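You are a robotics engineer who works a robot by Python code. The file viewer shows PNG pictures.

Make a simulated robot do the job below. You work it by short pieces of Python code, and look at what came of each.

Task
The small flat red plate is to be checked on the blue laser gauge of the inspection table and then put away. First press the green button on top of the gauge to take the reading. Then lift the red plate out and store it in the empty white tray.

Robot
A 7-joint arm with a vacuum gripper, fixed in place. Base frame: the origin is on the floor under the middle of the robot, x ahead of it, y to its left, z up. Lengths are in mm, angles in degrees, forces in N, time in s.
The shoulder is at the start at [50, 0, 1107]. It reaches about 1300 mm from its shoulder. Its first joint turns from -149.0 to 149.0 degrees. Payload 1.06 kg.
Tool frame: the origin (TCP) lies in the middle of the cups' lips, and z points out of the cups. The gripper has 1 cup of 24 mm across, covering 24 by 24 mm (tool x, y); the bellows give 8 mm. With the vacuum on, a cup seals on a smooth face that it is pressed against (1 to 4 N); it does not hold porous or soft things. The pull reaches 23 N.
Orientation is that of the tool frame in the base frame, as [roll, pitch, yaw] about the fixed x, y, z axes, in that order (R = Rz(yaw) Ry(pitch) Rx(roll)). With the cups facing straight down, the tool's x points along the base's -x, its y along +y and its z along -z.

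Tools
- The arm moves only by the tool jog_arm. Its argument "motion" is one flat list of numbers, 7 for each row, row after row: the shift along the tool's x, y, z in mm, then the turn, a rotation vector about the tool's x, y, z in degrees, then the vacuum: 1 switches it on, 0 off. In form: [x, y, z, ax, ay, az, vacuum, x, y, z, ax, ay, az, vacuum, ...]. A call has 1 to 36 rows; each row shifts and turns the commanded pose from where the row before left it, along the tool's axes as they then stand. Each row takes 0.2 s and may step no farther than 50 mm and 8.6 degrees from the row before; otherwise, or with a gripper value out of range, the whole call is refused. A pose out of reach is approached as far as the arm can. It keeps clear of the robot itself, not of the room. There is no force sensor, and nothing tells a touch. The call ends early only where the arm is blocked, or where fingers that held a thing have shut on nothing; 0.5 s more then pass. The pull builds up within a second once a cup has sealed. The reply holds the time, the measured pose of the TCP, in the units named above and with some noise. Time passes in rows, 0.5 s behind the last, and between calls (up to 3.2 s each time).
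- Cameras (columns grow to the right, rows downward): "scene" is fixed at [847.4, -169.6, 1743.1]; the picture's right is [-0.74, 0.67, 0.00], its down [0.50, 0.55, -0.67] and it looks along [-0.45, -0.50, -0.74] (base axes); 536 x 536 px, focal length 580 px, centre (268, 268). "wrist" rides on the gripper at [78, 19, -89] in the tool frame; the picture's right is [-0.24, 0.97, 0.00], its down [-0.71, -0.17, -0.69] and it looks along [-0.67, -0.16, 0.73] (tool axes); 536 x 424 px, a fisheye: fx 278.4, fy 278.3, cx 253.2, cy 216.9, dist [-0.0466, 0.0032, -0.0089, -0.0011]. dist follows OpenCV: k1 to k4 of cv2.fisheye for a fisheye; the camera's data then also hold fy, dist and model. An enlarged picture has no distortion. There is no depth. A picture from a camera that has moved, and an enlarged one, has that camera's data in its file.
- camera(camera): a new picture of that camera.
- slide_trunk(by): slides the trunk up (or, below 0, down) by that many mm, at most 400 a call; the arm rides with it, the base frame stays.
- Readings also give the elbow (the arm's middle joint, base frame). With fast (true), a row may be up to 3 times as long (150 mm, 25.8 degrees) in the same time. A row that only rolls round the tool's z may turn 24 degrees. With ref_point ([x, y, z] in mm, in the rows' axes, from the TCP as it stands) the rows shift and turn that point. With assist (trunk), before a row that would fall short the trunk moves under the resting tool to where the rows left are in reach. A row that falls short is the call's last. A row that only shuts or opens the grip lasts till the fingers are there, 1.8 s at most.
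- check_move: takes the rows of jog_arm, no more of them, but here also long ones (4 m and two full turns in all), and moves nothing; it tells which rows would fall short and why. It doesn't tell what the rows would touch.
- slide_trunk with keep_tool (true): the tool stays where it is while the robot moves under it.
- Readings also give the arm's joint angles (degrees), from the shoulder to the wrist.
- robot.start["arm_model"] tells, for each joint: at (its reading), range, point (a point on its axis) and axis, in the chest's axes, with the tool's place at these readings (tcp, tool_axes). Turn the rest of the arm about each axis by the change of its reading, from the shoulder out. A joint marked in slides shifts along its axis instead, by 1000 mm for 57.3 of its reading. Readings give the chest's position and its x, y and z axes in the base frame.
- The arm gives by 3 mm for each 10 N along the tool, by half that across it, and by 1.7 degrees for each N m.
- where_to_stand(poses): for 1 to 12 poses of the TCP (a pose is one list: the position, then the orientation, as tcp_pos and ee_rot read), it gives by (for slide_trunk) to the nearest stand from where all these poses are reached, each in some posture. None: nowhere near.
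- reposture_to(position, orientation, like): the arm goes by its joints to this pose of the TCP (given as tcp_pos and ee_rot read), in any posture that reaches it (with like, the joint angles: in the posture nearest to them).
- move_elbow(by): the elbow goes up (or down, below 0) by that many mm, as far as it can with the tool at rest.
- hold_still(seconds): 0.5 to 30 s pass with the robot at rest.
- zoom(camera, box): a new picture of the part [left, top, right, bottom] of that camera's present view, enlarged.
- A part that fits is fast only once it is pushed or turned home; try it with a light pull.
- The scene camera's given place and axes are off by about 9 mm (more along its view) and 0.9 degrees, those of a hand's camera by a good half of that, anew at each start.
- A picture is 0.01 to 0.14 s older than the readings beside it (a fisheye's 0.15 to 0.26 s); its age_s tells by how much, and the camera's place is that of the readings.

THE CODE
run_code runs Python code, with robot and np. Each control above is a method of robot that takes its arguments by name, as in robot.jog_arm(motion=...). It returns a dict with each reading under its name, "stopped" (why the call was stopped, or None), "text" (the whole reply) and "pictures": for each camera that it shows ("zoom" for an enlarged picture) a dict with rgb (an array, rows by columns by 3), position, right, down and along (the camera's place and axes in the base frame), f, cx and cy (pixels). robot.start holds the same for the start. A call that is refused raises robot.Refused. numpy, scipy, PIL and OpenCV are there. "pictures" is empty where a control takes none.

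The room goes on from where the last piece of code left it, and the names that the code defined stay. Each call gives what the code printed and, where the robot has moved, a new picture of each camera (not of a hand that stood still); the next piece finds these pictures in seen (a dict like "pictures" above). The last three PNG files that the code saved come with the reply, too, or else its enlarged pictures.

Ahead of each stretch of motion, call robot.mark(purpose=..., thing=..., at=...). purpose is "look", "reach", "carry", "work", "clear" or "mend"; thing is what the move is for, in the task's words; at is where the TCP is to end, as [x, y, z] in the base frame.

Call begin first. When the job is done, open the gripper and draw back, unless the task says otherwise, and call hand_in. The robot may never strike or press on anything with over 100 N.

Request:
begin()

```text
The code runs in /workdir/runs/start0.
time_s: 0.0
tcp_pos: [839.0, -423.8, 1241.0]
ee_rot: [180.0, 0.0, 180.0]
joint angles: [28.2, 110.1, 12.3, 14.8, 0.0, -110.1, -28.2]
elbow: [752.4, -379.5, 1400.7]
trunk travel left (down, up): [-602.0, 108.0]
chest position: [0.9, 0.9, 1106.8]
chest axes: [[1.0, 0.0, 0.0], [0.0, 1.0, 0.0], [0.0, 0.0, 1.0]]
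at 0 s; pictures: scene, wrist
```

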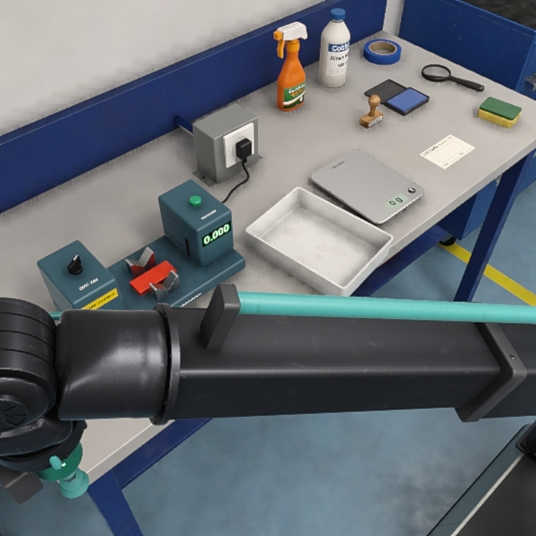

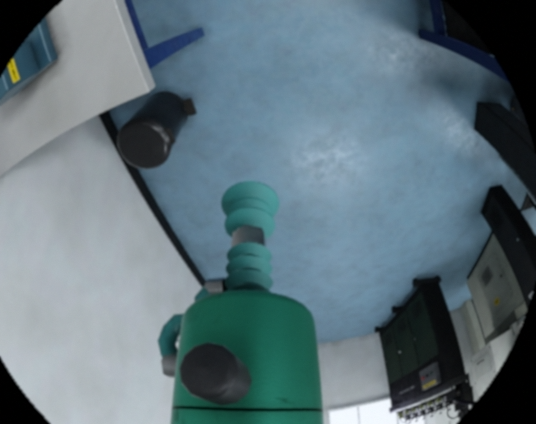

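```python
s=robot.start
for k,v in s.items():
    if k not in('pictures',): print(k,v)
for k,p in s['pictures'].items():
    print(k,{a:b for a,b in p.items() if a!='rgb'})
from PIL import Image
z1=robot.zoom(camera='scene',box=[20,160,260,340])['pictures']['zoom']
z2=robot.zoom(camera='scene',box=[110,225,200,315])['pictures']['zoom']
z3=robot.zoom(camera='scene',box=[230,140,430,320])['pictures']['zoom']
print({a:b for a,b in z1.items() if a!='rgb'},z1['rgb'].shape)
```

```text
stopped None
text time_s: 0.0
tcp_pos: [839.0, -423.8, 1241.0]
ee_rot: [180.0, 0.0, 180.0]
joint angles: [28.2, 110.1, 12.3, 14.8, 0.0, -110.1, -28.2]
elbow: [752.4, -379.5, 1400.7]
trunk travel left (down, up): [-602.0, 108.0]
chest position: [0.9, 0.9, 1106.8]
chest axes: [[1.0, 0.0, 0.0], [0.0, 1.0, 0.0], [0.0, 0.0, 1.0]]
time_s 0.0
tcp_pos [839.0, -423.8, 1241.0]
ee_rot [180.0, 0.0, 180.0]
joint angles [28.2, 110.1, 12.3, 14.8, 0.0, -110.1, -28.2]
elbow [752.4, -379.5, 1400.7]
trunk travel left (down, up) [-602.0, 108.0]
chest position [0.9, 0.9, 1106.8]
chest axes [[1.0, 0.0, 0.0], [0.0, 1.0, 0.0], [0.0, 0.0, 1.0]]
arm_model {'at': [28.23, 110.08, 12.34, 14.75, 0.0, -110.08, -28.22], 'range': [[-147.0, 147.0], [38.0, 138.0], [0.0, 18.0], [0.0, 18.0], [-164.0, 164.0], [-115.0, 115.0], [-172.0, 172.0]], 'point': [[50.0, 0.0, -129.9], [50.0, 0.0, 0.1], [526.1, -255.5, 197.6], [755.7, -378.8, 292.9], [755.7, -378.8, 292.9], [838.4, -423.2, 327.2], [838.4, -423.2, 262.2]], 'axis': [[0.0, 0.0, -1.0], [-0.473, -0.8811, 0.0], [0.8275, -0.4442, 0.3434], [0.8275, -0.4442, 0.3434], [0.8275, -0.4442, 0.3434], [-0.473, -0.8811, 0.0], [0.0, 0.0, -1.0]], 'slides': [False, False, True, True, False, False, False], 'tcp': [838.4, -423.2, 134.2], 'tool_axes': [[-1.0, 0.0001, 0.0], [0.0001, 1.0, 0.0], [0.0, 0.0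, -1.0]]}
scene {'position': array([ 847.4, -169.6, 1743.1]), 'right': array([-0.7441,  0.6681,  0.    ]), 'down': array([ 0.4968,  0.5533, -0.6687]), 'along': array([-0.4467, -0.4976, -0.7435]), 'f': 580.3, 'cx': 268.0, 'cy': 268.0, 'age_s': 0.031}
wrist {'position': array([ 760.3, -404.8, 1330.8]), 'right': array([ 2.357e-01,  9.718e-01, -3.000e-04]), 'down': array([ 0.7079, -0.1715,  0.6852]), 'along': array([ 0.6659, -0.1617, -0.7283]), 'f': 278.4, 'cx': 253.2, 'cy': 216.9, 'fy': 278.3, 'dist': array([-0.0466,  0.0032, -0.0089, -0.0011]), 'model': 'fisheye', 'age_s': 0.162}
{'position': array([ 847.4, -169.6, 1743.1]), 'right': array([-0.7441,  0.6681,  0.    ]), 'down': array([ 0.4968,  0.5533, -0.6687]), 'along': array([-0.4467, -0.4976, -0.7435]), 'f': 1296.0, 'cx': 553.9, 'cy': 308.2, 'age_s': 0.031} (536, 536, 3)
at 0 s; pictures: 002_zoom.png, 003_zoom.png, 004_zoom.png
```

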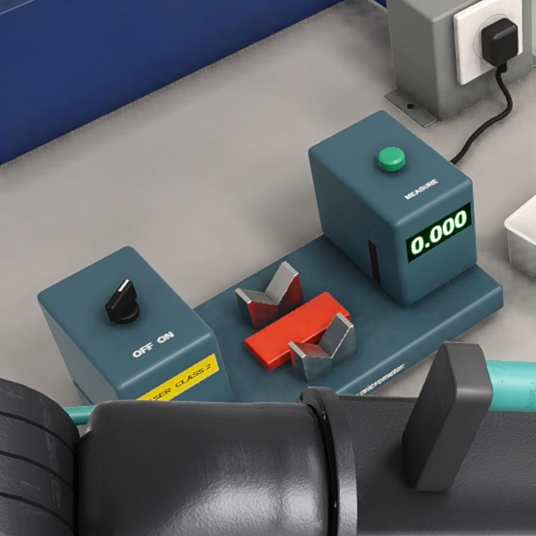

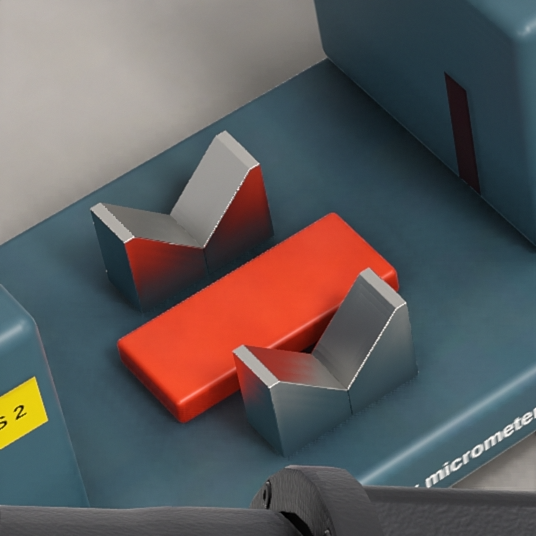

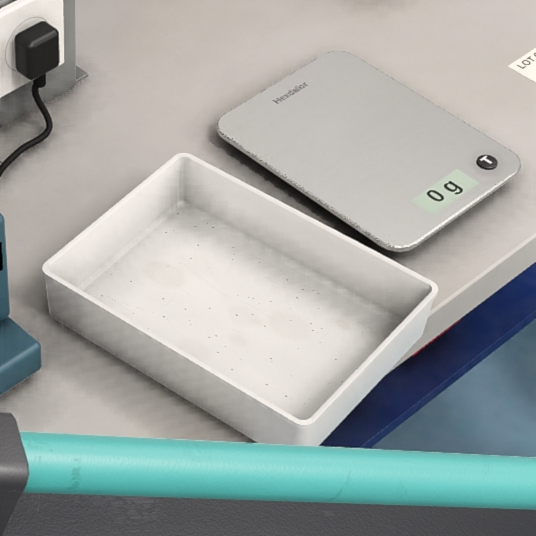

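```python
zw1=robot.zoom(camera='wrist',box=[0,0,110,110])['pictures']['zoom']
zw2=robot.zoom(camera='wrist',box=[70,0,220,150])['pictures']['zoom']
zs4=robot.zoom(camera='scene',box=[0,356,180,536])['pictures']['zoom']
for z in (zw1,zw2,zs4): print({a:b for a,b in z.items() if a!='rgb'},z['rgb'].shape)
```

```text
{'position': array([ 760.3, -404.8, 1330.8]), 'right': array([ 2.357e-01,  9.718e-01, -3.000e-04]), 'down': array([ 0.7079, -0.1715,  0.6852]), 'along': array([ 0.6659, -0.1617, -0.7283]), 'f': 318.1, 'cx': 682.0, 'cy': 682.0, 'age_s': 0.162} (536, 536, 3)
{'position': array([ 760.3, -404.8, 1330.8]), 'right': array([ 2.357e-01,  9.718e-01, -3.000e-04]), 'down': array([ 0.7079, -0.1715,  0.6852]), 'along': array([ 0.6659, -0.1617, -0.7283]), 'f': 433.1, 'cx': 565.8, 'cy': 642.9, 'age_s': 0.162} (536, 536, 3)
{'position': array([ 847.4, -169.6, 1743.1]), 'right': array([-0.7441,  0.6681,  0.    ]), 'down': array([ 0.4968,  0.5533, -0.6687]), 'along': array([-0.4467, -0.4976, -0.7435]), 'f': 1727.9, 'cx': 798.0, 'cy': -262.0, 'age_s': 0.031} (536, 536, 3)
at 0 s; pictures: 005_zoom.png, 006_zoom.png, 007_zoom.png
```

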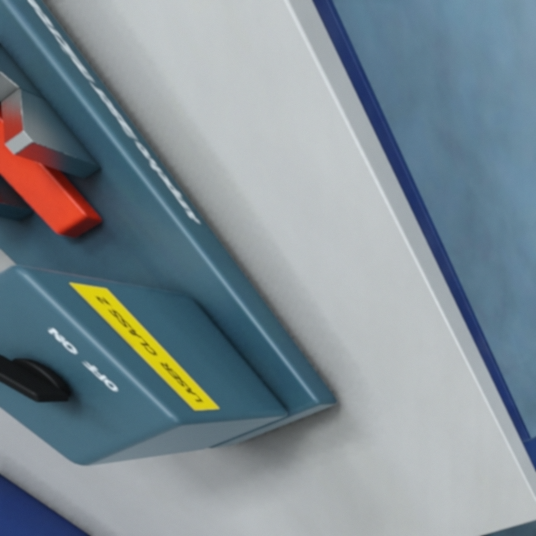

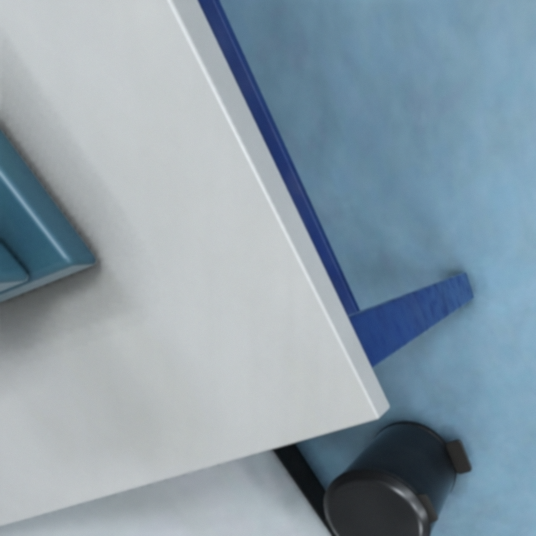

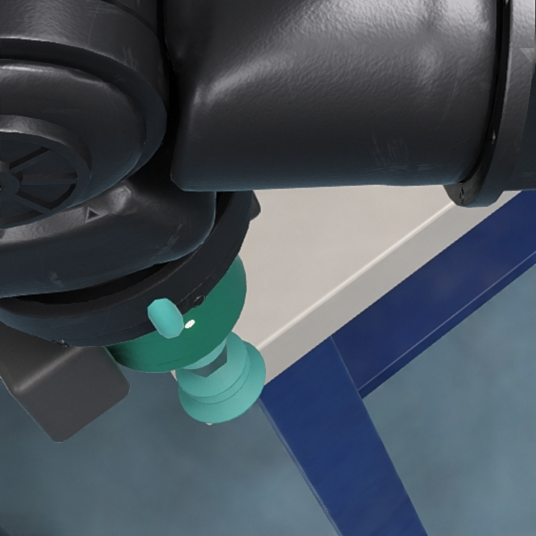

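```python
import cv2
def ray(p,u,v):
    if p.get('model')=='fisheye':
        K=np.array([[p['f'],0,p['cx']],[0,p['fy'],p['cy']],[0,0,1]])
        x,y=cv2.fisheye.undistortPoints(np.array([[[u,v]]],float),K,np.array(p['dist'],float))[0,0]
    else:
        x=(u-p['cx'])/p['f'];y=(v-p['cy'])/p['f']
    d=x*np.array(p['right'])+y*np.array(p['down'])+np.array(p['along'])
    return np.array(p['position'],float),d/np.linalg.norm(d)
def tri(*obs):
    A=np.zeros((3,3));b=np.zeros(3);rs=[]
    for p,u,v in obs:
        o,d=ray(p,u,v);M=np.eye(3)-np.outer(d,d);A+=M;b+=M@o;rs.append((o,M))
    X=np.linalg.solve(A,b)
    return X.round(1),[round(float(np.linalg.norm(M@(X-o))),1) for o,M in rs]
def onz(p,u,v,z):
    o,d=ray(p,u,v);return (o+d*(z-o[2])/d[2]).round(1)
def proj(p,X):
    d=np.array(X,float)-p['position'];c=np.array([d@p['right'],d@p['down'],d@p['along']])
    if p.get('model')=='fisheye':
        r=np.hypot(c[0],c[1]);t=np.arctan2(r,c[2]);k=p['dist'];td=t*(1+k[0]*t**2+k[1]*t**4+k[2]*t**6+k[3]*t**8)
        return np.array([p['cx']+p['f']*td*c[0]/r,p['cy']+p['fy']*td*c[1]/r]).round(1)
    return np.array([p['cx']+p['f']*c[0]/c[2],p['cy']+p['f']*c[1]/c[2]]).round(1)
print('plate near corner',tri((z2,180,405),(zw1,84,219)))
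print('plate far corner',tri((z2,119,343),(zw1,57,234)))
print('label top right',tri((z1,214,353),(zw1,70,283)))
print('label bot right',tri((z1,220,377),(zw1,106,288)))
print('V bottom',tri((z2,285,455),(zw1,101,168)))
print('V top',tri((z2,270,387),(zw1,31,141)))
print('ON',tri((z1,166,337),(zw1,62,341)))
print('OFF',tri((z1,144,351),(zw1,100,377)))
print('box back left',tri((z1,39,295),(zw1,80,464)))
print('tcp in scene',proj(zs4,s['tcp_pos']), proj(zs4,[760.3,-404.8,1330.8]))
print('leg',onz(zw2,470,285,0))
```

```text
plate near corner (array([ 553.3, -859. ,  882.7]), [3.6, 3.6])
plate far corner (array([ 549.3, -902.2,  873.1]), [4.6, 4.6])
label top right (array([ 599.2, -849.6,  943.6]), [4.1, 4.1])
label bot right (array([ 610.6, -819.2,  950.4]), [4.6, 4.6])
V bottom (array([ 534.7, -827.4,  868.9]), [5.4, 5.4])
V top (array([ 537.6, -820.9,  911.7]), [5.3, 5.3])
ON (array([ 627. , -868. ,  969.4]), [3.2, 3.2])
OFF (array([ 648.1, -865.1,  971.9]), [2.9, 2.9])
box back left (array([ 680. , -985.8,  961.1]), [1.6, 1.6])
tcp in scene [236.7 393.2] [453.1 120.2]
leg [ 789.9 -646.3    0. ]
at 0 s; pictures: none, as the robot has not moved
```

```python
for z in (960,980,1000): print('button',onz(z1,392,156,z))
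zt=968
print('tower R top',[onz(z1,*q,zt) for q in [(309,150),(383,110),(472,180),(394,227)]])
print('tower L top',[onz(z1,*q,zt) for q in [(39,295),(131,246),(213,334),(117,391)]])
print('plate',[onz(z2,*q,882) for q in [(118,343),(333,211),(399,271),(181,408)]])
print('tray rim',[onz(z3,*q,890) for q in [(42,268),(183,152),(440,287),(305,427)]])
print('table edge',[onz(zs4,*q,845) for q in [(265,345),(450,205)]],onz(s['pictures']['scene'],535,142,845))
print('pedal',onz(zw2,460,455,20),onz(zs4,60,390,20))
# vertical edges give height ratios
def vheight(p,top,bot,ztop):
    T=onz(p,*top,ztop);o,d=ray(p,*bot)
    t=((T-o)[:2]@d[:2])/(d[:2]@d[:2]);return (o+t*d).round(1),T
print('tower',vheight(z1,(394,227),(405,308),zt))
# gripper profile from wrist picture (tool axis points)
w=s['pictures']['wrist']
for h in (0,10,20,30,40,50,60,70,80,90): print(h,proj(w,np.array(s['tcp_pos'])+[0,0,h]))
zc=robot.zoom(camera='wrist',box=[190,165,310,305])['pictures']['zoom']
print({a:b for a,b in zc.items() if a!='rgb'})
print(robot.where_to_stand(poses=[[410,-830,1100,180,0,90],[410,-830,970,180,0,90],[515,-865,875,180,0,90],[290,-630,850,180,0,90],[290,-630,1050,180,0,90]])['text'])
```

```text
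button [ 362.1 -930.4  960. ]
button [ 374.5 -911.   980. ]
button [ 386.9 -891.5 1000. ]
tower R top [array([ 417.9, -979.3,  968. ]), array([ 334.2, -979.9,  968. ]), array([ 333.8, -850. ,  968. ]), array([ 420.9, -848.7,  968. ])]
tower L top [array([ 683.1, -978.3,  968. ]), array([ 599.3, -978.2,  968. ]), array([ 600.5, -847.9,  968. ]), array([ 685.6, -847.4,  968. ])]
plate [array([ 556.3, -897.6,  882. ]), array([ 469.7, -899. ,  882. ]), array([ 469.2, -861.8,  882. ]), array([ 556.4, -860.6,  882. ])]
tray rim [array([ 298. , -851.8,  890. ]), array([ 118.6, -878.8,  890. ]), array([  82.2, -629.7,  890. ]), array([ 263.6, -602.7,  890. ])]
table edge [array([ 808.3, -637.1,  845. ]), array([ 689.4, -638.6,  845. ])] [-499.  -635.4  845. ]
pedal [1145.3 -819.8   20. ] [  948.7 -1163.1    20. ]
tower (array([ 420.5, -848.4,  864.6]), array([ 420.9, -848.7,  968. ]))
0 [253.5 211. ]
10 [253.5 227.4]
20 [253.5 245.9]
30 [253.5 266.8]
40 [253.5 290.3]
50 [253.5 316.2]
60 [253.5 344.5]
70 [253.5 374.7]
80 [253.5 406. ]
90 [253.5 437.2]
{'position': array([ 760.3, -404.8, 1330.8]), 'right': array([ 2.357e-01,  9.718e-01, -3.000e-04]), 'down': array([ 0.7079, -0.1715,  0.6852]), 'along': array([ 0.6659, -0.1617, -0.7283]), 'f': 1013.9, 'cx': 280.7, 'cy': 195.1, 'age_s': 0.162}
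by: 0.0
at 0 s; pictures: scene, wrist, 008_zoom.png
```

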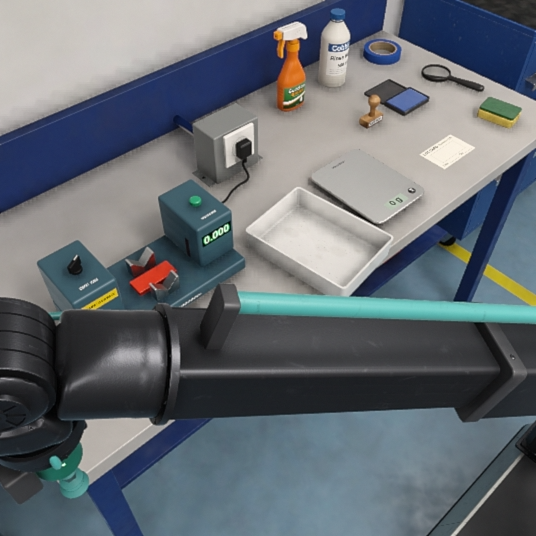

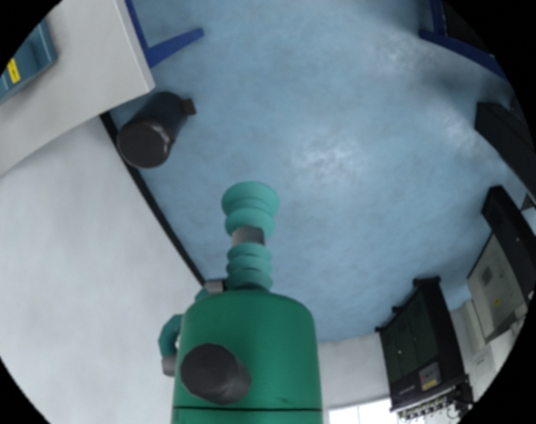

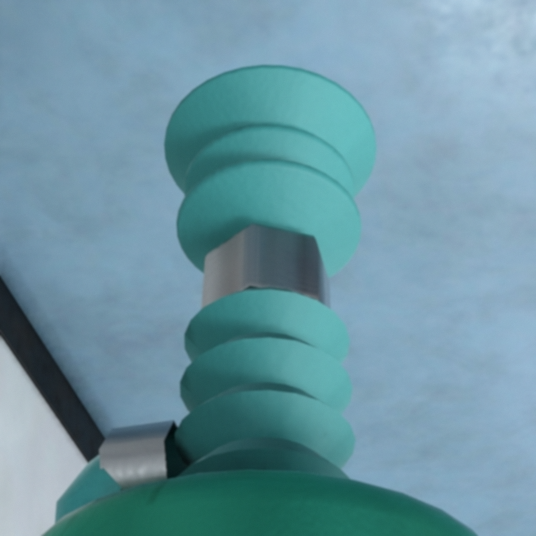

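```python
from scipy.spatial.transform import Rotation as Rot
def Rof(e): return Rot.from_euler('xyz',e,degrees=True)
cmd={'p':np.array(s['tcp_pos'],float),'R':Rof(s['ee_rot'])}
def rows_from(ps,Rs,vac):
    p=cmd['p'];R=cmd['R'];m=[]
    if np.isscalar(vac): vac=[vac]*len(ps)
    for q,S,v in zip(ps,Rs,vac):
        m+=list(R.inv().apply(np.array(q)-p))+list((R.inv()*S).as_rotvec(degrees=True))+[v]
        p=np.array(q,float);R=S
    return [float(x) for x in m]
def prof(n,ramp=3):
    v=np.array([min(i+1,n-i,ramp+1)/(ramp+1) for i in range(n)]);return np.cumsum(v)/v.sum()
def line(p1,e1,step=45,ang=8,ramp=3):
    p1=np.array(p1,float);R1=Rof(e1);rv=(cmd['R'].inv()*R1).as_rotvec(degrees=True);L=np.linalg.norm(p1-cmd['p'])
    n=1
    while True:
        t=prof(n,ramp);d=np.diff(np.r_[0,t]).max()
        if d*L<=step and d*np.linalg.norm(rv)<=ang:break
        n+=1
    return [cmd['p']+(p1-cmd['p'])*a for a in t],[cmd['R']*Rot.from_rotvec(rv*a,degrees=True) for a in t]
def go(ps,Rs,vac):
    r=robot.jog_arm(motion=rows_from(ps,Rs,vac))
    cmd['p']=np.array(ps[-1],float);cmd['R']=Rs[-1]
    print(r['text'],'| stopped:',r['stopped'],'| cmd',cmd['p'].round(1))
    return r
ps,Rs=line([395,-888,1085],[180,0,90])
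c=robot.check_move(motion=rows_from(ps,Rs,0));print(len(ps),c['text'])
```

```text
18 every row is in reach
at 0 s; pictures: scene, wrist
```

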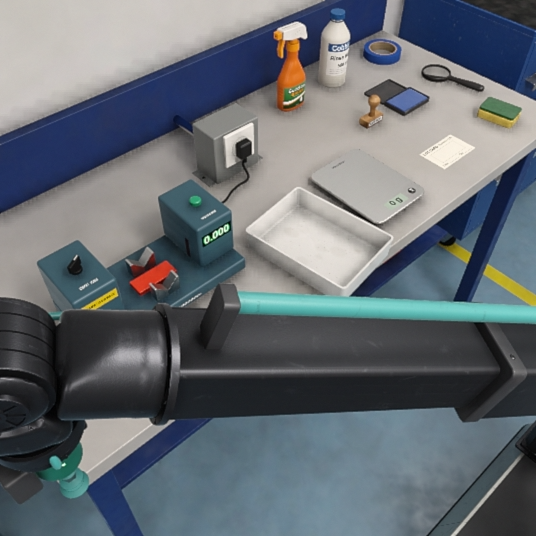

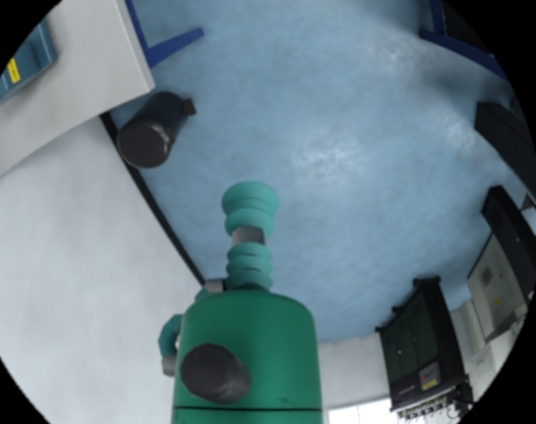

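```python
zs5=robot.zoom(camera='scene',box=[150,175,250,275])['pictures']['zoom']
zs6=robot.zoom(camera='scene',box=[30,225,130,325])['pictures']['zoom']
robot.mark(purpose='reach',thing='green button',at=[395,-888,1085])
r1=go(ps,Rs,0)
```

```text
time_s: 4.1
tcp_pos: [395.6, -887.0, 1086.0]
ee_rot: [-180.0, 0.1, 90.1]
joint angles: [68.7, 100.2, 12.9, 15.0, 0.1, -100.2, 21.3]
elbow: [360.1, -797.6, 1260.6]
joints allow a turn about the tool's z of: [150.0, -190.0]
trunk travel left (down, up): [-602.0, 108.0]
chest position: [0.9, 0.8, 1106.8]
chest axes: [[1.0, 0.0, 0.0], [0.0, 1.0, 0.0001], [0.0, -0.0001, 1.0]] | stopped: None | cmd [ 395. -888. 1085.]
at 4 s; pictures: scene, wrist, 013_zoom.png, 014_zoom.png
```

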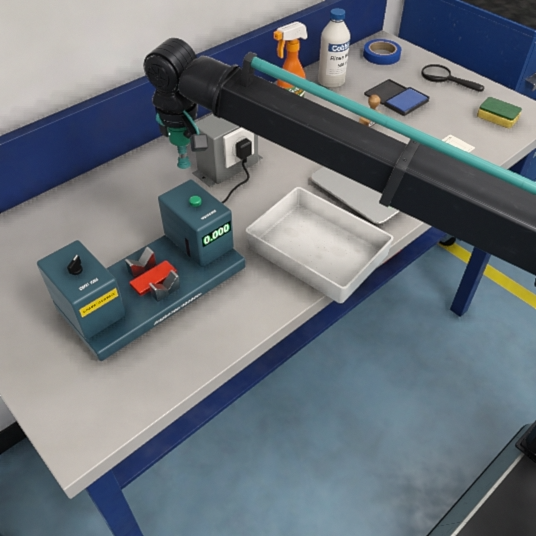

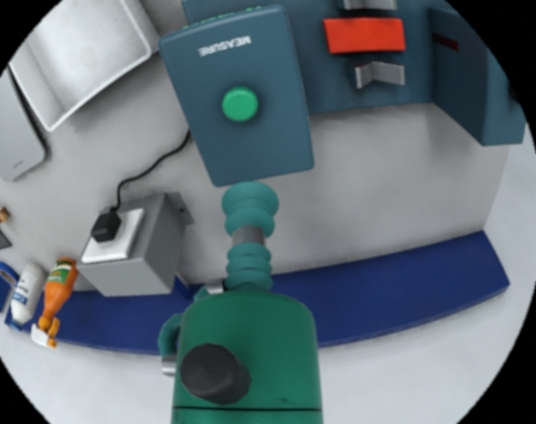

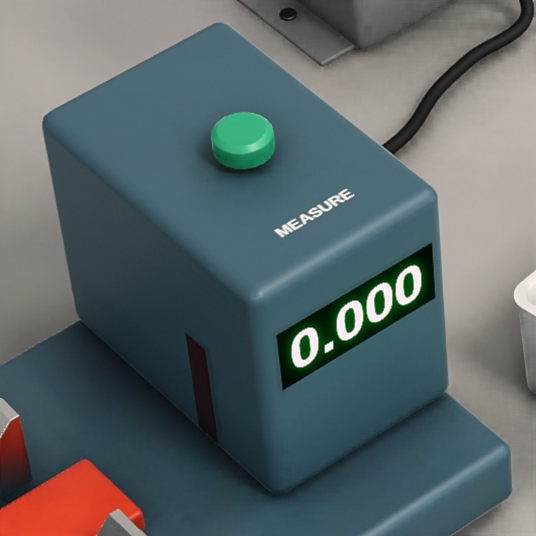

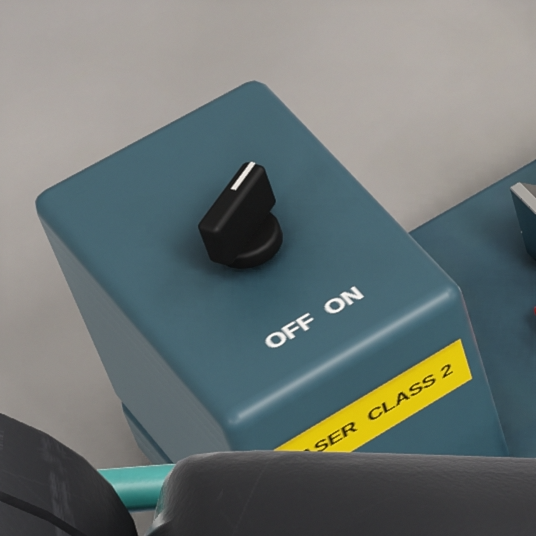

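```python
W1=seen['wrist'];S1=seen['scene']
a1=robot.zoom(camera='wrist',box=[140,0,340,200])['pictures']['zoom']
a2=robot.zoom(camera='wrist',box=[310,0,420,110])['pictures']['zoom']
a3=robot.zoom(camera='scene',box=[140,90,230,180])['pictures']['zoom']
for z in (a1,a2,a3): print({a:b for a,b in z.items() if a!='rgb'})
```

```text
{'position': array([ 415.9, -809.6, 1173.6]), 'right': array([ 9.722e-01, -2.343e-01, -8.000e-04]), 'down': array([-0.1702, -0.7089,  0.6846]), 'along': array([-0.161 , -0.6653, -0.729 ]), 'f': 487.5, 'cx': 307.6, 'cy': 565.6, 'age_s': 0.167}
{'position': array([ 415.9, -809.6, 1173.6]), 'right': array([ 9.722e-01, -2.343e-01, -8.000e-04]), 'down': array([-0.1702, -0.7089,  0.6846]), 'along': array([-0.161 , -0.6653, -0.729 ]), 'f': 560.9, 'cx': -89.3, 'cy': 768.3, 'age_s': 0.167}
{'position': array([ 847.4, -169.6, 1743.1]), 'right': array([-0.7441,  0.6681,  0.    ]), 'down': array([ 0.4968,  0.5533, -0.6687]), 'along': array([-0.4467, -0.4976, -0.7435]), 'f': 3455.9, 'cx': 762.3, 'cy': 1060.1, 'age_s': 0.037}
at 4 s; pictures: 017_zoom.png, 018_zoom.png, 019_zoom.png
```

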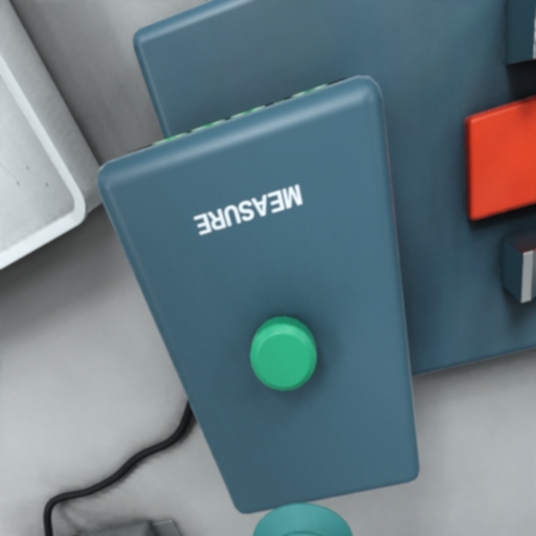

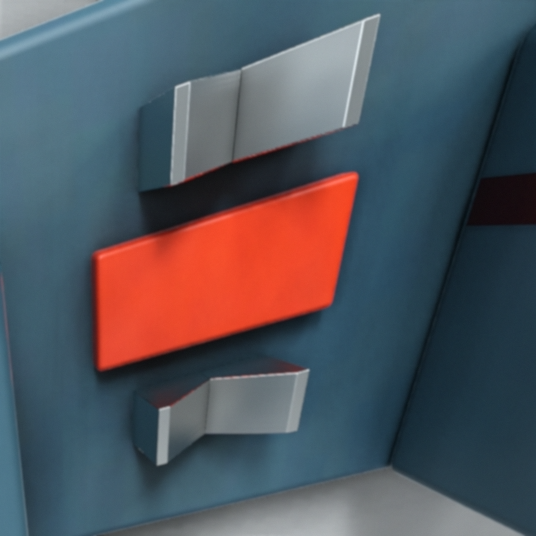

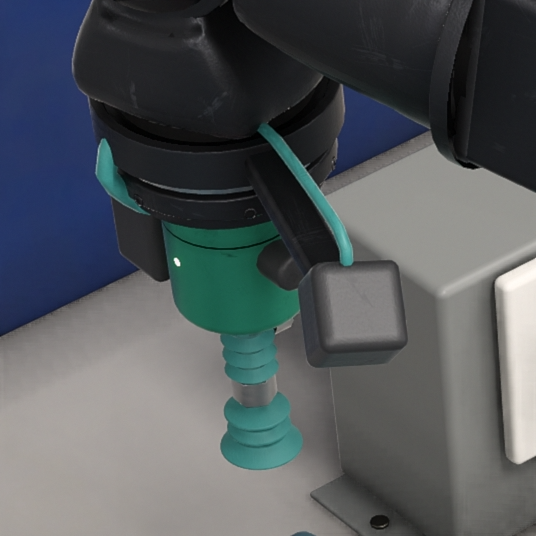

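```python
a4=robot.zoom(camera='wrist',box=[10,0,170,160])['pictures']['zoom']
a5=robot.zoom(camera='scene',box=[238,165,398,325])['pictures']['zoom']
a6=robot.zoom(camera='scene',box=[30,215,200,385])['pictures']['zoom']
for z in (a4,a5,a6): print({a:b for a,b in z.items() if a!='rgb'})
```

```text
{'position': array([ 415.9, -809.6, 1173.6]), 'right': array([ 9.722e-01, -2.343e-01, -8.000e-04]), 'down': array([-0.1702, -0.7089,  0.6846]), 'along': array([-0.161 , -0.6653, -0.729 ]), 'f': 277.9, 'cx': 595.7, 'cy': 595.7, 'age_s': 0.167}
{'position': array([ 847.4, -169.6, 1743.1]), 'right': array([-0.7441,  0.6681,  0.    ]), 'down': array([ 0.4968,  0.5533, -0.6687]), 'along': array([-0.4467, -0.4976, -0.7435]), 'f': 1943.9, 'cx': 100.5, 'cy': 345.1, 'age_s': 0.037}
{'position': array([ 847.4, -169.6, 1743.1]), 'right': array([-0.7441,  0.6681,  0.    ]), 'down': array([ 0.4968,  0.5533, -0.6687]), 'along': array([-0.4467, -0.4976, -0.7435]), 'f': 1829.6, 'cx': 750.4, 'cy': 167.1, 'age_s': 0.037}
at 4 s; pictures: 020_zoom.png, 021_zoom.png, 022_zoom.png
```

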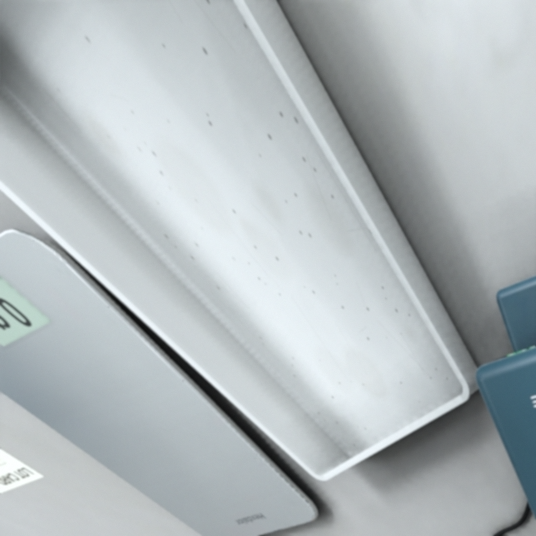

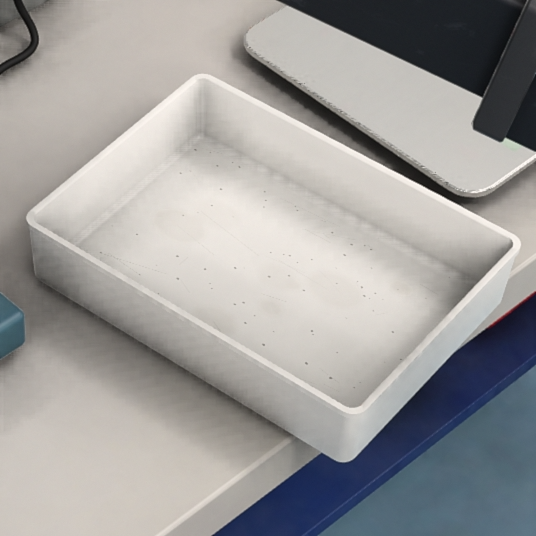

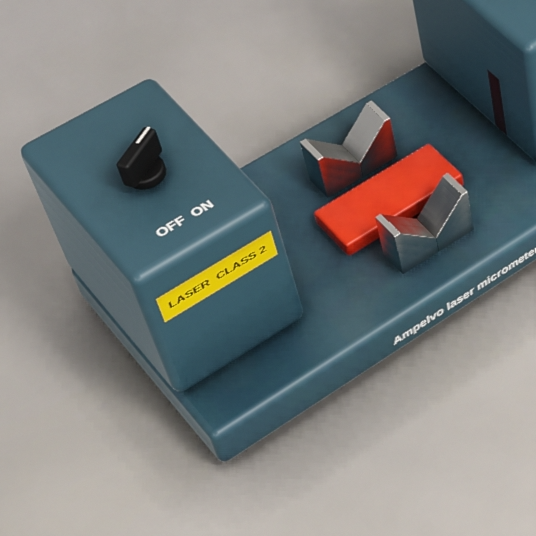

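```python
from scipy.optimize import least_squares
OBS={
'button':[('s',zs5,242.5,133.5),('w',a1,283,357)],
'M_bl':[('s',zs5,280,238),('w',a1,300,184)],
'E_br':[('s',zs5,354,196),('w',a1,194,215.5)],
'F+ob':[('s',z2,233,349),('w',a2,359,123)],
'F+of':[('s',z2,270,388),('w',a2,380,14),('w',zw1,31,141)],
'F-ob':[('s',z2,369,267),('w',a2,171,185)],
'F-of':[('s',z2,407,303),('w',a2,175,86)],
'Fvb':[('s',z2,311,353),('w',a2,233,161)],
'Fvf':[('s',z2,348,390),('w',a2,242,68)],
'B+ob':[('s',z2,91,208),('w',a2,297,431)],
'B+of':[('s',z2,124,243),('w',a2,309,369)],
'B-ob':[('s',z2,225,131),('w',a2,157,465)],
'B-of':[('s',z2,260,163),('w',a2,159,408)],
'Bvb':[('s',z2,169,214),('w',a2,205,434)],
'Bvf':[('s',z2,204,247),('w',a2,210,378)],
'P+b':[('s',z2,117,343),('w',a2,333,304)],
'P-b':[('s',z2,333,211),('w',a2,99,371)],
'P-f':[('s',z2,399,272),('w',a2,97,255)],
'P+f':[('s',z2,181,407),('w',a2,359,172)],
'Ltr':[('s',a6,271,230),('w',zw1,70,283)],
'Lbr':[('s',a6,278,254),('w',zw1,106,288)],
'Ltl':[('s',a6,155,298),('w',zw1,194,410)],
'Lbl':[('s',a6,166,322),('w',zw1,219,409)],
'tcorner':[('s',S1,66.5,489.5),('w',zw2,378,416)],
'tray+b':[('s',a5,29,217),('w',a4,466,397)],
'tray-b':[('s',a5,201,76),('w',a4,322,477)],
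}
KNOWN=[('s',zs4,222,385,np.array(s['tcp_pos'])),('s',a3,261.5,441,np.array(r1['tcp_pos'])),('w',zc,270.5,146,np.array(s['tcp_pos']))]
def corr(p,e):
    A=np.array([p['right'],p['down'],p['along']]).T
    B=A@Rot.from_rotvec(e[3:],degrees=True).as_matrix()
    q=dict(p);q['position']=np.array(p['position'])+A@e[:3];q['right'],q['down'],q['along']=B.T
    return q
def angres(p,u,v,X,mm=0.4):
    o,d=ray(p,u,v);r=X-o;L=np.linalg.norm(r)
    a=np.cross(d,p['down']);a/=np.linalg.norm(a);b=np.cross(d,a)
    sg=np.hypot(mm,L*1.2/p['f']*(d@p['along']))
    return [r@a/sg,r@b/sg]
LEVEL=[['F+ob','F+of','F-ob','F-of','B+ob','B+of','B-ob','B-of'],['P+b','P-b','P-f','P+f'],['Ltr','Ltl'],['Lbr','Lbl'],['M_bl','E_br'],['tray+b','tray-b']]
def BA(show=True):
    names=list(OBS);x0=np.r_[np.zeros(12),np.concatenate([tri(*[o[1:] for o in OBS[n]])[0] for n in names])]
    def f(x):
        E={'s':x[:6],'w':x[6:12]};P=dict(zip(names,x[12:].reshape(-1,3)))
        r=list(x[:6]/[6,6,9,.6,.6,.6])+list(x[6:12]/[3,3,5,.35,.35,.35])
        for n in names:
            for c,p,u,v in OBS[n]: r+=angres(corr(p,E[c]),u,v,P[n])
        for c,p,u,v,X in KNOWN: r+=angres(corr(p,E[c]),u,v,X,0.8)
        for g in LEVEL:
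            zz=np.array([P[n][2] for n in g]);r+=list((zz-zz.mean())/0.5)
        return np.array(r)
    R=least_squares(f,x0,loss='soft_l1',f_scale=2);x=R.x
    sd=np.sqrt(np.diag(np.linalg.inv(R.jac.T@R.jac)))
    P=dict(zip(names,x[12:].reshape(-1,3)))
    if show:
        print('cost',R.cost,'scene',x[:6].round(2),'wrist',x[6:12].round(2))
        for i,n in enumerate(names):print(n,P[n].round(1),sd[12+3*i:15+3*i].round(1))
    return {'s':x[:6],'w':x[6:12]},P
E,P=BA()
```

```text
cost 5.041910532114189 scene [ 3.22 -0.32  0.34 -0.35  0.22  0.2 ] wrist [ 1.29  2.67 -0.18 -0.26 -0.16  0.02]
button [ 393.8 -868.7 1010.8] [1.1 1.8 2.5]
M_bl [ 410.2 -827.2 1000. ] [0.9 1.5 2.2]
E_br [ 377.9 -826.9  999.9] [1.  1.5 2.2]
F+ob [ 546.5 -819.1  931.1] [0.9 1.8 2.4]
F+of [ 546.6 -799.3  930.9] [0.8 1.7 2.4]
F-ob [ 495.4 -819.   930.8] [0.8 1.7 2.4]
F-of [ 495.2 -799.2  930.7] [0.8 1.6 2.4]
Fvb [ 521.2 -818.8  909.5] [0.9 1.7 2.6]
Fvf [ 521.2 -799.3  908.9] [0.8 1.7 2.6]
B+ob [ 546.5 -898.6  931. ] [1.  2.  2.5]
B+of [ 546.8 -878.8  930.9] [1.  1.9 2.5]
B-ob [ 495.4 -898.4  930.9] [1.  1.9 2.5]
B-of [ 495.2 -878.6  930.9] [0.9 1.9 2.5]
Bvb [ 521.1 -898.5  909.7] [1.  2.1 2.8]
Bvf [ 520.9 -878.5  909.8] [1.  2.  2.8]
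P+b [ 563.3 -866.   906.3] [1.  2.  2.6]
P-b [ 479.2 -866.6  906.2] [0.9 1.8 2.6]
P-f [ 478.9 -831.2  906. ] [0.9 1.7 2.6]
P+f [ 562.8 -831.1  906.1] [0.9 1.8 2.6]
Ltr [ 610.7 -813.4  976.1] [2.1 5.9 6.7]
Lbr [ 612.3 -808.9  960.8] [2.2 6.3 7.3]
Ltl [ 681.1 -814.6  976.1] [1.5 6.  6.7]
Lbl [ 682.  -809.5  960.8] [1.6 6.3 7.3]
tcorner [ 846.8 -617.9  865.4] [ 2.5  6.6 14.5]
tray+b [ 307.9 -823.4  908.2] [1.4 1.5 3. ]
tray-b [ 139.5 -846.9  908.2] [2.1 1.6 3. ]
at 4 s; pictures: none, as the robot has not moved
```

```python
robot.mark(purpose='reach',thing='green button',at=[393.8,-868.7,1024])
ps,Rs=line([393.8,-868.7,1024],[180,0,90],step=22,ramp=2)
r2=go(ps,Rs,0)
b1=robot.zoom(camera='wrist',box=[160,60,340,240])['pictures']['zoom']
b2=robot.zoom(camera='scene',box=[155,160,245,250])['pictures']['zoom']
b3=robot.zoom(camera='wrist',box=[350,0,500,150])['pictures']['zoom']
print(proj(corr(b1,E['w']),P['button']),proj(corr(b2,E['s']),r2['tcp_pos']))
for n in P:
    print(n,proj(corr(b1,E['w']),P[n]),proj(corr(b3,E['w']),P[n]))
```

```text
time_s: 5.3
tcp_pos: [392.3, -868.6, 1023.7]
ee_rot: [-180.0, 0.1, 90.2]
joint angles: [68.5, 96.7, 12.2, 14.2, 0.0, -96.7, 21.4]
elbow: [357.0, -776.7, 1205.4]
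joints allow a turn about the tool's z of: [150.0, -190.0]
trunk travel left (down, up): [-602.0, 108.0]
chest position: [0.9, 0.8, 1106.8]
chest axes: [[1.0, 0.0, 0.0], [0.0, 1.0, 0.0001], [0.0, -0.0001, 1.0]] | stopped: None | cmd [ 393.8 -868.7 1024. ]
[280.5 393.8] [238.8 204.5]
button [280.5 393.8] [-72.6 576.7]
M_bl [320.9 122.2] [-55.9 464.8]
E_br [125.2 170.3] [-136.6  484.6]
F+ob [1013.1 -226. ] [229.5 321.2]
F+of [1068.4 -388.8] [252.3 254. ]
F-ob [ 717.7 -139.7] [107.7 356.7]
F-of [ 737.3 -282.5] [115.8 297.9]
Fvb [ 801.2 -183. ] [142.1 338.9]
Fvf [ 826.4 -316.2] [152.5 284. ]
B+ob [869.2 190.5] [170.2 492.9]
B+of [897.4 110.9] [181.8 460.1]
B-ob [663.6 233.3] [ 85.4 510.5]
B-of [673.1 161.5] [ 89.3 480.9]
Bvb [727.7 182. ] [111.8 489.4]
Bvf [741.5 110.3] [117.5 459.8]
P+b [925.8  11.2] [193.5 419. ]
P-b [580.7  99.1] [ 51.2 455.2]
P-f [587.3 -57.2] [ 54.  390.8]
P+f [ 984.7 -170.5] [217.8 344. ]
Ltr [1948.7 -491.7] [615.3 211.6]
Lbr [1806.1 -514.7] [556.5 202.1]
Ltl [2871.7 -747.3] [995.9 106.2]
Lbl [2618.5 -755.4] [891.5 102.9]
tcorner [-34593.   34139.1] [-14452.2  14491.2]
tray+b [-64.6  95.3] [-214.9  453.7]
tray-b [-471.3  300.7] [-382.5  538.3]
at 5 s; pictures: scene, wrist, 024_zoom.png, 025_zoom.png, 026_zoom.png
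```

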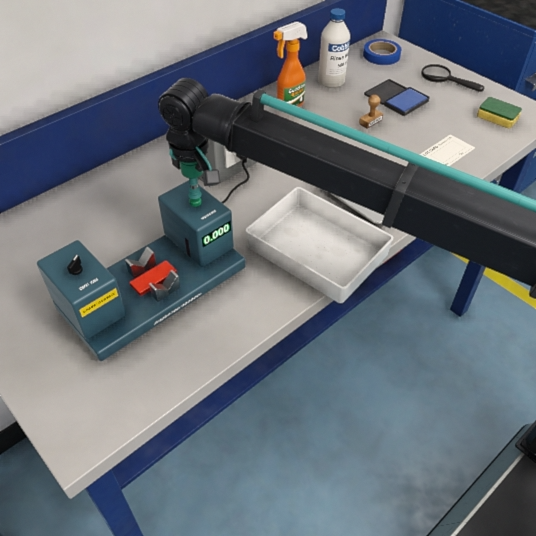

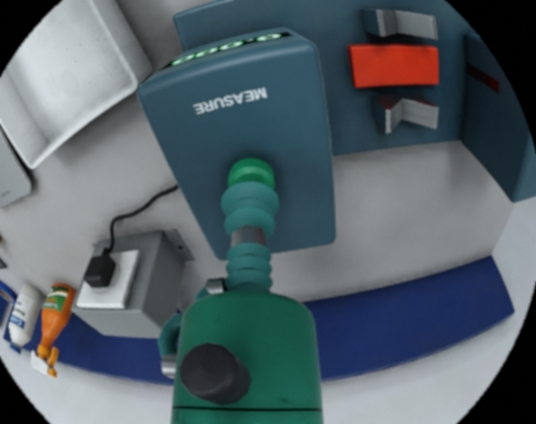

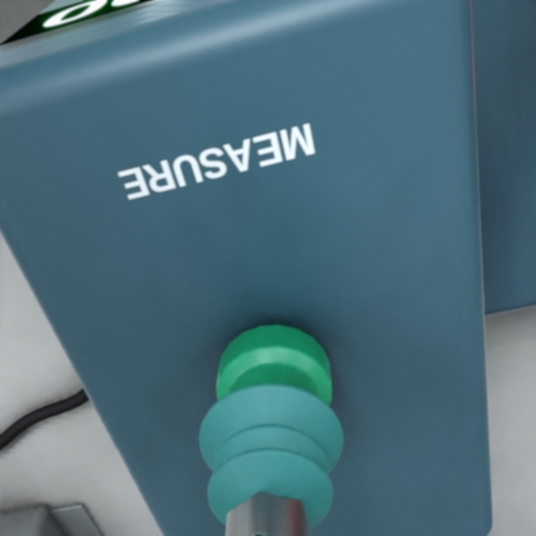

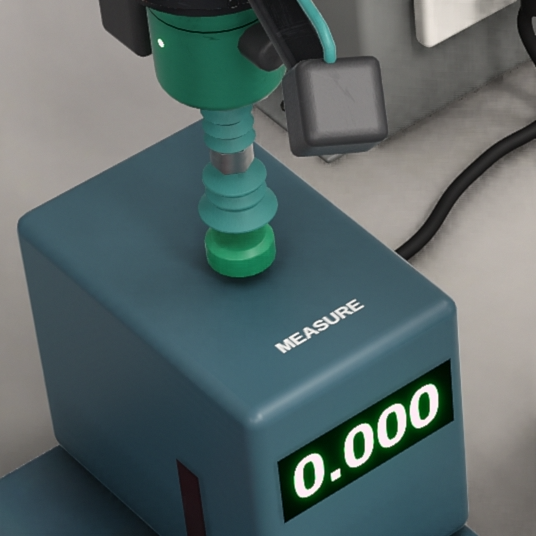

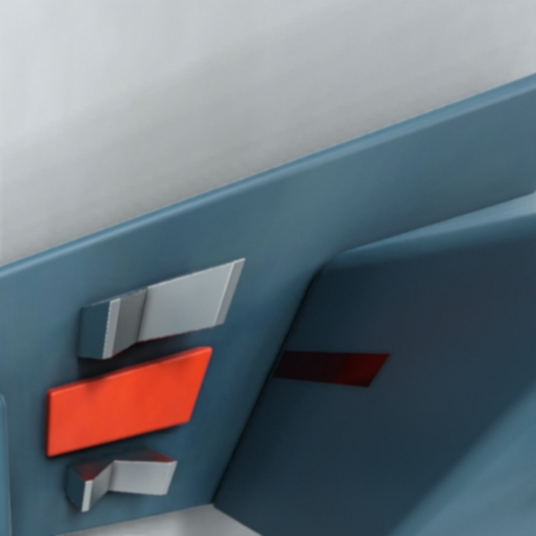

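```python
for n,o in {'M_bl':(b1,316,154),'E_br':(b1,118,172)}.items(): pass
OBS['M_bl'].append(('w',b1,311,123));OBS['E_br'].append(('w',b1,118,172))
for n,uv in {'F+ob':(223,323),'F+of':(245,258),'F-ob':(103,359),'F-of':(110,301),'Fvb':(137,341),'Fvf':(147,287),'B+ob':(166,494),'B+of':(177,461),'B-ob':(81,511),'B-of':(85,482),'Bvb':(108,490),'Bvf':(113,460),'P+b':(190,421),'P-b':(48,457),'P-f':(50,392),'P+f':(213,347)}.items():
    OBS[n].append(('w',b3,*uv))
KNOWN.append(('s',b2,238,206,np.array(r2['tcp_pos'])))
E,P=BA()
print(b1['position'],b3['position'],seen['wrist']['position'])
```

```text
cost 31.368529415494052 scene [ 5.76 -2.26 -3.   -0.5   0.08  0.37] wrist [ 2.8   1.43  1.46 -0.94 -0.74  0.06]
button [ 392.9 -870.9 1008.6] [1.  1.6 2.1]
M_bl [ 409.2 -829.2  997.4] [0.8 1.4 1.8]
E_br [ 376.8 -828.8  997.4] [0.9 1.3 1.8]
F+ob [ 545.8 -823.1  926.4] [0.9 1.7 2.1]
F+of [ 546.  -803.3  926.2] [0.8 1.7 2.1]
F-ob [ 494.5 -822.8  926.2] [0.8 1.6 2.1]
F-of [ 494.3 -802.7  926.1] [0.8 1.6 2.1]
Fvb [ 520.3 -822.9  904.4] [0.9 1.7 2.3]
Fvf [ 520.4 -803.2  903.7] [0.8 1.6 2.2]
B+ob [ 545.7 -903.6  926.3] [1.  1.9 2.1]
B+of [ 546.  -883.4  926.2] [1.  1.9 2.1]
B-ob [ 494.2 -903.   926.2] [1.  1.8 2.1]
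B-of [ 494.1 -883.   926.2] [1.  1.8 2.1]
Bvb [ 520.1 -903.6  904.3] [1.  2.  2.5]
Bvf [ 519.9 -883.3  904.5] [1.  1.9 2.4]
P+b [ 562.7 -871.   901. ] [1.  1.9 2.3]
P-b [ 478.  -871.1  900.9] [1.  1.7 2.3]
P-f [ 477.7 -835.2  900.8] [0.9 1.6 2.2]
P+f [ 562.2 -835.7  900.8] [1.  1.8 2.3]
Ltr [ 612.5 -811.7  978.8] [2.  5.8 6.4]
Lbr [ 614.5 -806.6  964.2] [2.1 6.2 7. ]
Ltl [ 682.7 -813.4  978.9] [1.4 5.8 6.4]
Lbl [ 683.8 -807.7  964.3] [1.5 6.2 7. ]
tcorner [ 849.7 -619.6  868. ] [ 2.8  7.3 15.5]
tray+b [ 306.3 -825.7  905. ] [1.4 1.4 2.6]
tray-b [ 136.9 -848.6  905. ] [2.1 1.5 2.6]
[ 411.4 -790.5 1112.8] [ 411.4 -790.5 1112.8] [ 411.4 -790.5 1112.8]
at 5 s; pictures: none, as the robot has not moved
```

```python
def key(p): return tuple(np.round(p['position'],1))
def BA(show=True):
    names=list(OBS);views=sorted({key(o[1]) for n in names for o in OBS[n] if o[0]=='w'});nv=len(views)*6+12
    x0=np.r_[np.zeros(nv),np.concatenate([tri(*[o[1:] for o in OBS[n]])[0] for n in names])]
    def f(x):
        E={'s':x[:6],'w':x[6:12]};V=dict(zip(views,x[12:nv].reshape(-1,6)));P=dict(zip(names,x[nv:].reshape(-1,3)))
        r=list(x[:6]/[6,6,9,.6,.6,.6])+list(x[6:12]/[3,3,5,.35,.35,.35])
        for v in V.values(): r+=list(v/[.8,.8,.8,.12,.12,.12])
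        for n in names:
            for c,p,u,v in OBS[n]: r+=angres(corr(p,E[c]+(V[key(p)] if c=='w' else 0)),u,v,P[n],0.2)
        for c,p,u,v,X in KNOWN: r+=angres(corr(p,E[c]),u,v,X,0.8)
        for g in LEVEL:
            zz=np.array([P[n][2] for n in g]);r+=list((zz-zz.mean())/0.3)
        return np.array(r)
    R=least_squares(f,x0,loss='soft_l1',f_scale=2);x=R.x
    sd=np.sqrt(np.diag(np.linalg.inv(R.jac.T@R.jac)))
    P=dict(zip(names,x[nv:].reshape(-1,3)))
    if show:
        print('cost',R.cost,'scene',x[:6].round(2),'wrist',x[6:12].round(2));print(x[12:nv].reshape(-1,6).round(2))
        for i,n in enumerate(names):print(n,P[n].round(1),sd[nv+3*i:nv+3+3*i].round(1))
    return {'s':x[:6],'w':x[6:12]},P
E,P=BA()
```

```text
cost 9.224846768233888 scene [ 2.49 -0.56 -0.35 -0.35  0.29  0.14] wrist [ 1.65  2.77 -0.04 -0.22 -0.22  0.  ]
[[ 0.44  0.18 -0.39  0.02  0.05 -0.01]
 [-0.57  0.09  0.29 -0.04 -0.12 -0.02]
 [ 0.1  -0.13  0.09 -0.    0.03  0.03]]
button [ 393.  -869.1 1010.3] [1.1 1.9 2.3]
M_bl [ 409.5 -827.4  999.5] [1.  1.6 2.1]
E_br [ 377.2 -827.2  999.5] [1.1 1.6 2.1]
F+ob [ 545.8 -819.5  930.1] [0.9 1.8 2.3]
F+of [ 545.9 -799.8  929.9] [0.9 1.8 2.3]
F-ob [ 494.6 -819.5  929.9] [0.9 1.7 2.3]
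F-of [ 494.4 -799.6  929.8] [0.9 1.7 2.3]
Fvb [ 520.3 -819.3  908.5] [0.9 1.8 2.4]
Fvf [ 520.4 -799.7  907.9] [0.9 1.7 2.4]
B+ob [ 545.7 -899.3  930. ] [1.  2.1 2.3]
B+of [ 546.  -879.4  929.9] [1.  2.  2.3]
B-ob [ 494.5 -899.   929.9] [1.  2.  2.3]
B-of [ 494.3 -879.2  929.9] [1.  1.9 2.3]
Bvb [ 520.2 -899.1  908.5] [1.  2.1 2.6]
Bvf [ 520.  -879.1  908.6] [1.  2.  2.6]
P+b [ 562.6 -866.6  905.3] [1.  2.  2.5]
P-b [ 478.3 -867.1  905.2] [1.  1.9 2.5]
P-f [ 478.  -831.6  905.1] [1.  1.8 2.5]
P+f [ 562.1 -831.6  905.2] [1.  1.9 2.5]
Ltr [ 610.2 -813.8  975.3] [2.  5.5 6.2]
Lbr [ 611.8 -809.4  959.9] [2.1 5.8 6.8]
Ltl [ 680.7 -814.9  975.3] [1.4 5.5 6.2]
Lbl [ 681.5 -809.8  959.9] [1.5 5.8 6.8]
tcorner [ 846.4 -617.1  866.1] [ 2.4  6.5 14.2]
tray+b [ 307.1 -823.4  908.2] [1.6 1.8 2.9]
tray-b [ 138.4 -846.9  908.3] [2.3 1.9 2.9]
at 5 s; pictures: none, as the robot has not moved
```

```python
robot.mark(purpose='work',thing='green button',at=[393.5,-869,999.5])
ps,Rs=line([393.5,-869,999.5],[180,0,90],step=7,ramp=1)
r3=go(ps,Rs,0)
c1=robot.zoom(camera='wrist',box=[160,60,340,240])['pictures']['zoom']
c2=robot.zoom(camera='scene',box=[155,160,245,250])['pictures']['zoom']
```

```text
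time_s: 6.7
tcp_pos: [391.7, -869.3, 1002.2]
ee_rot: [179.9, 0.1, 90.2]
joint angles: [68.5, 95.3, 12.1, 14.1, 0.0, -95.3, 21.4]
elbow: [353.8, -775.2, 1185.3]
joints allow a turn about the tool's z of: [150.0, -190.0]
trunk travel left (down, up): [-602.0, 108.0]
chest position: [0.7, 1.1, 1106.9]
chest axes: [[1.0, 0.0, 0.0002], [0.0, 1.0, -0.0002], [-0.0002, 0.0002, 1.0]] | stopped: None | cmd [ 393.5 -869.   999.5]
at 7 s; pictures: scene, wrist, 029_zoom.png, 030_zoom.png
```

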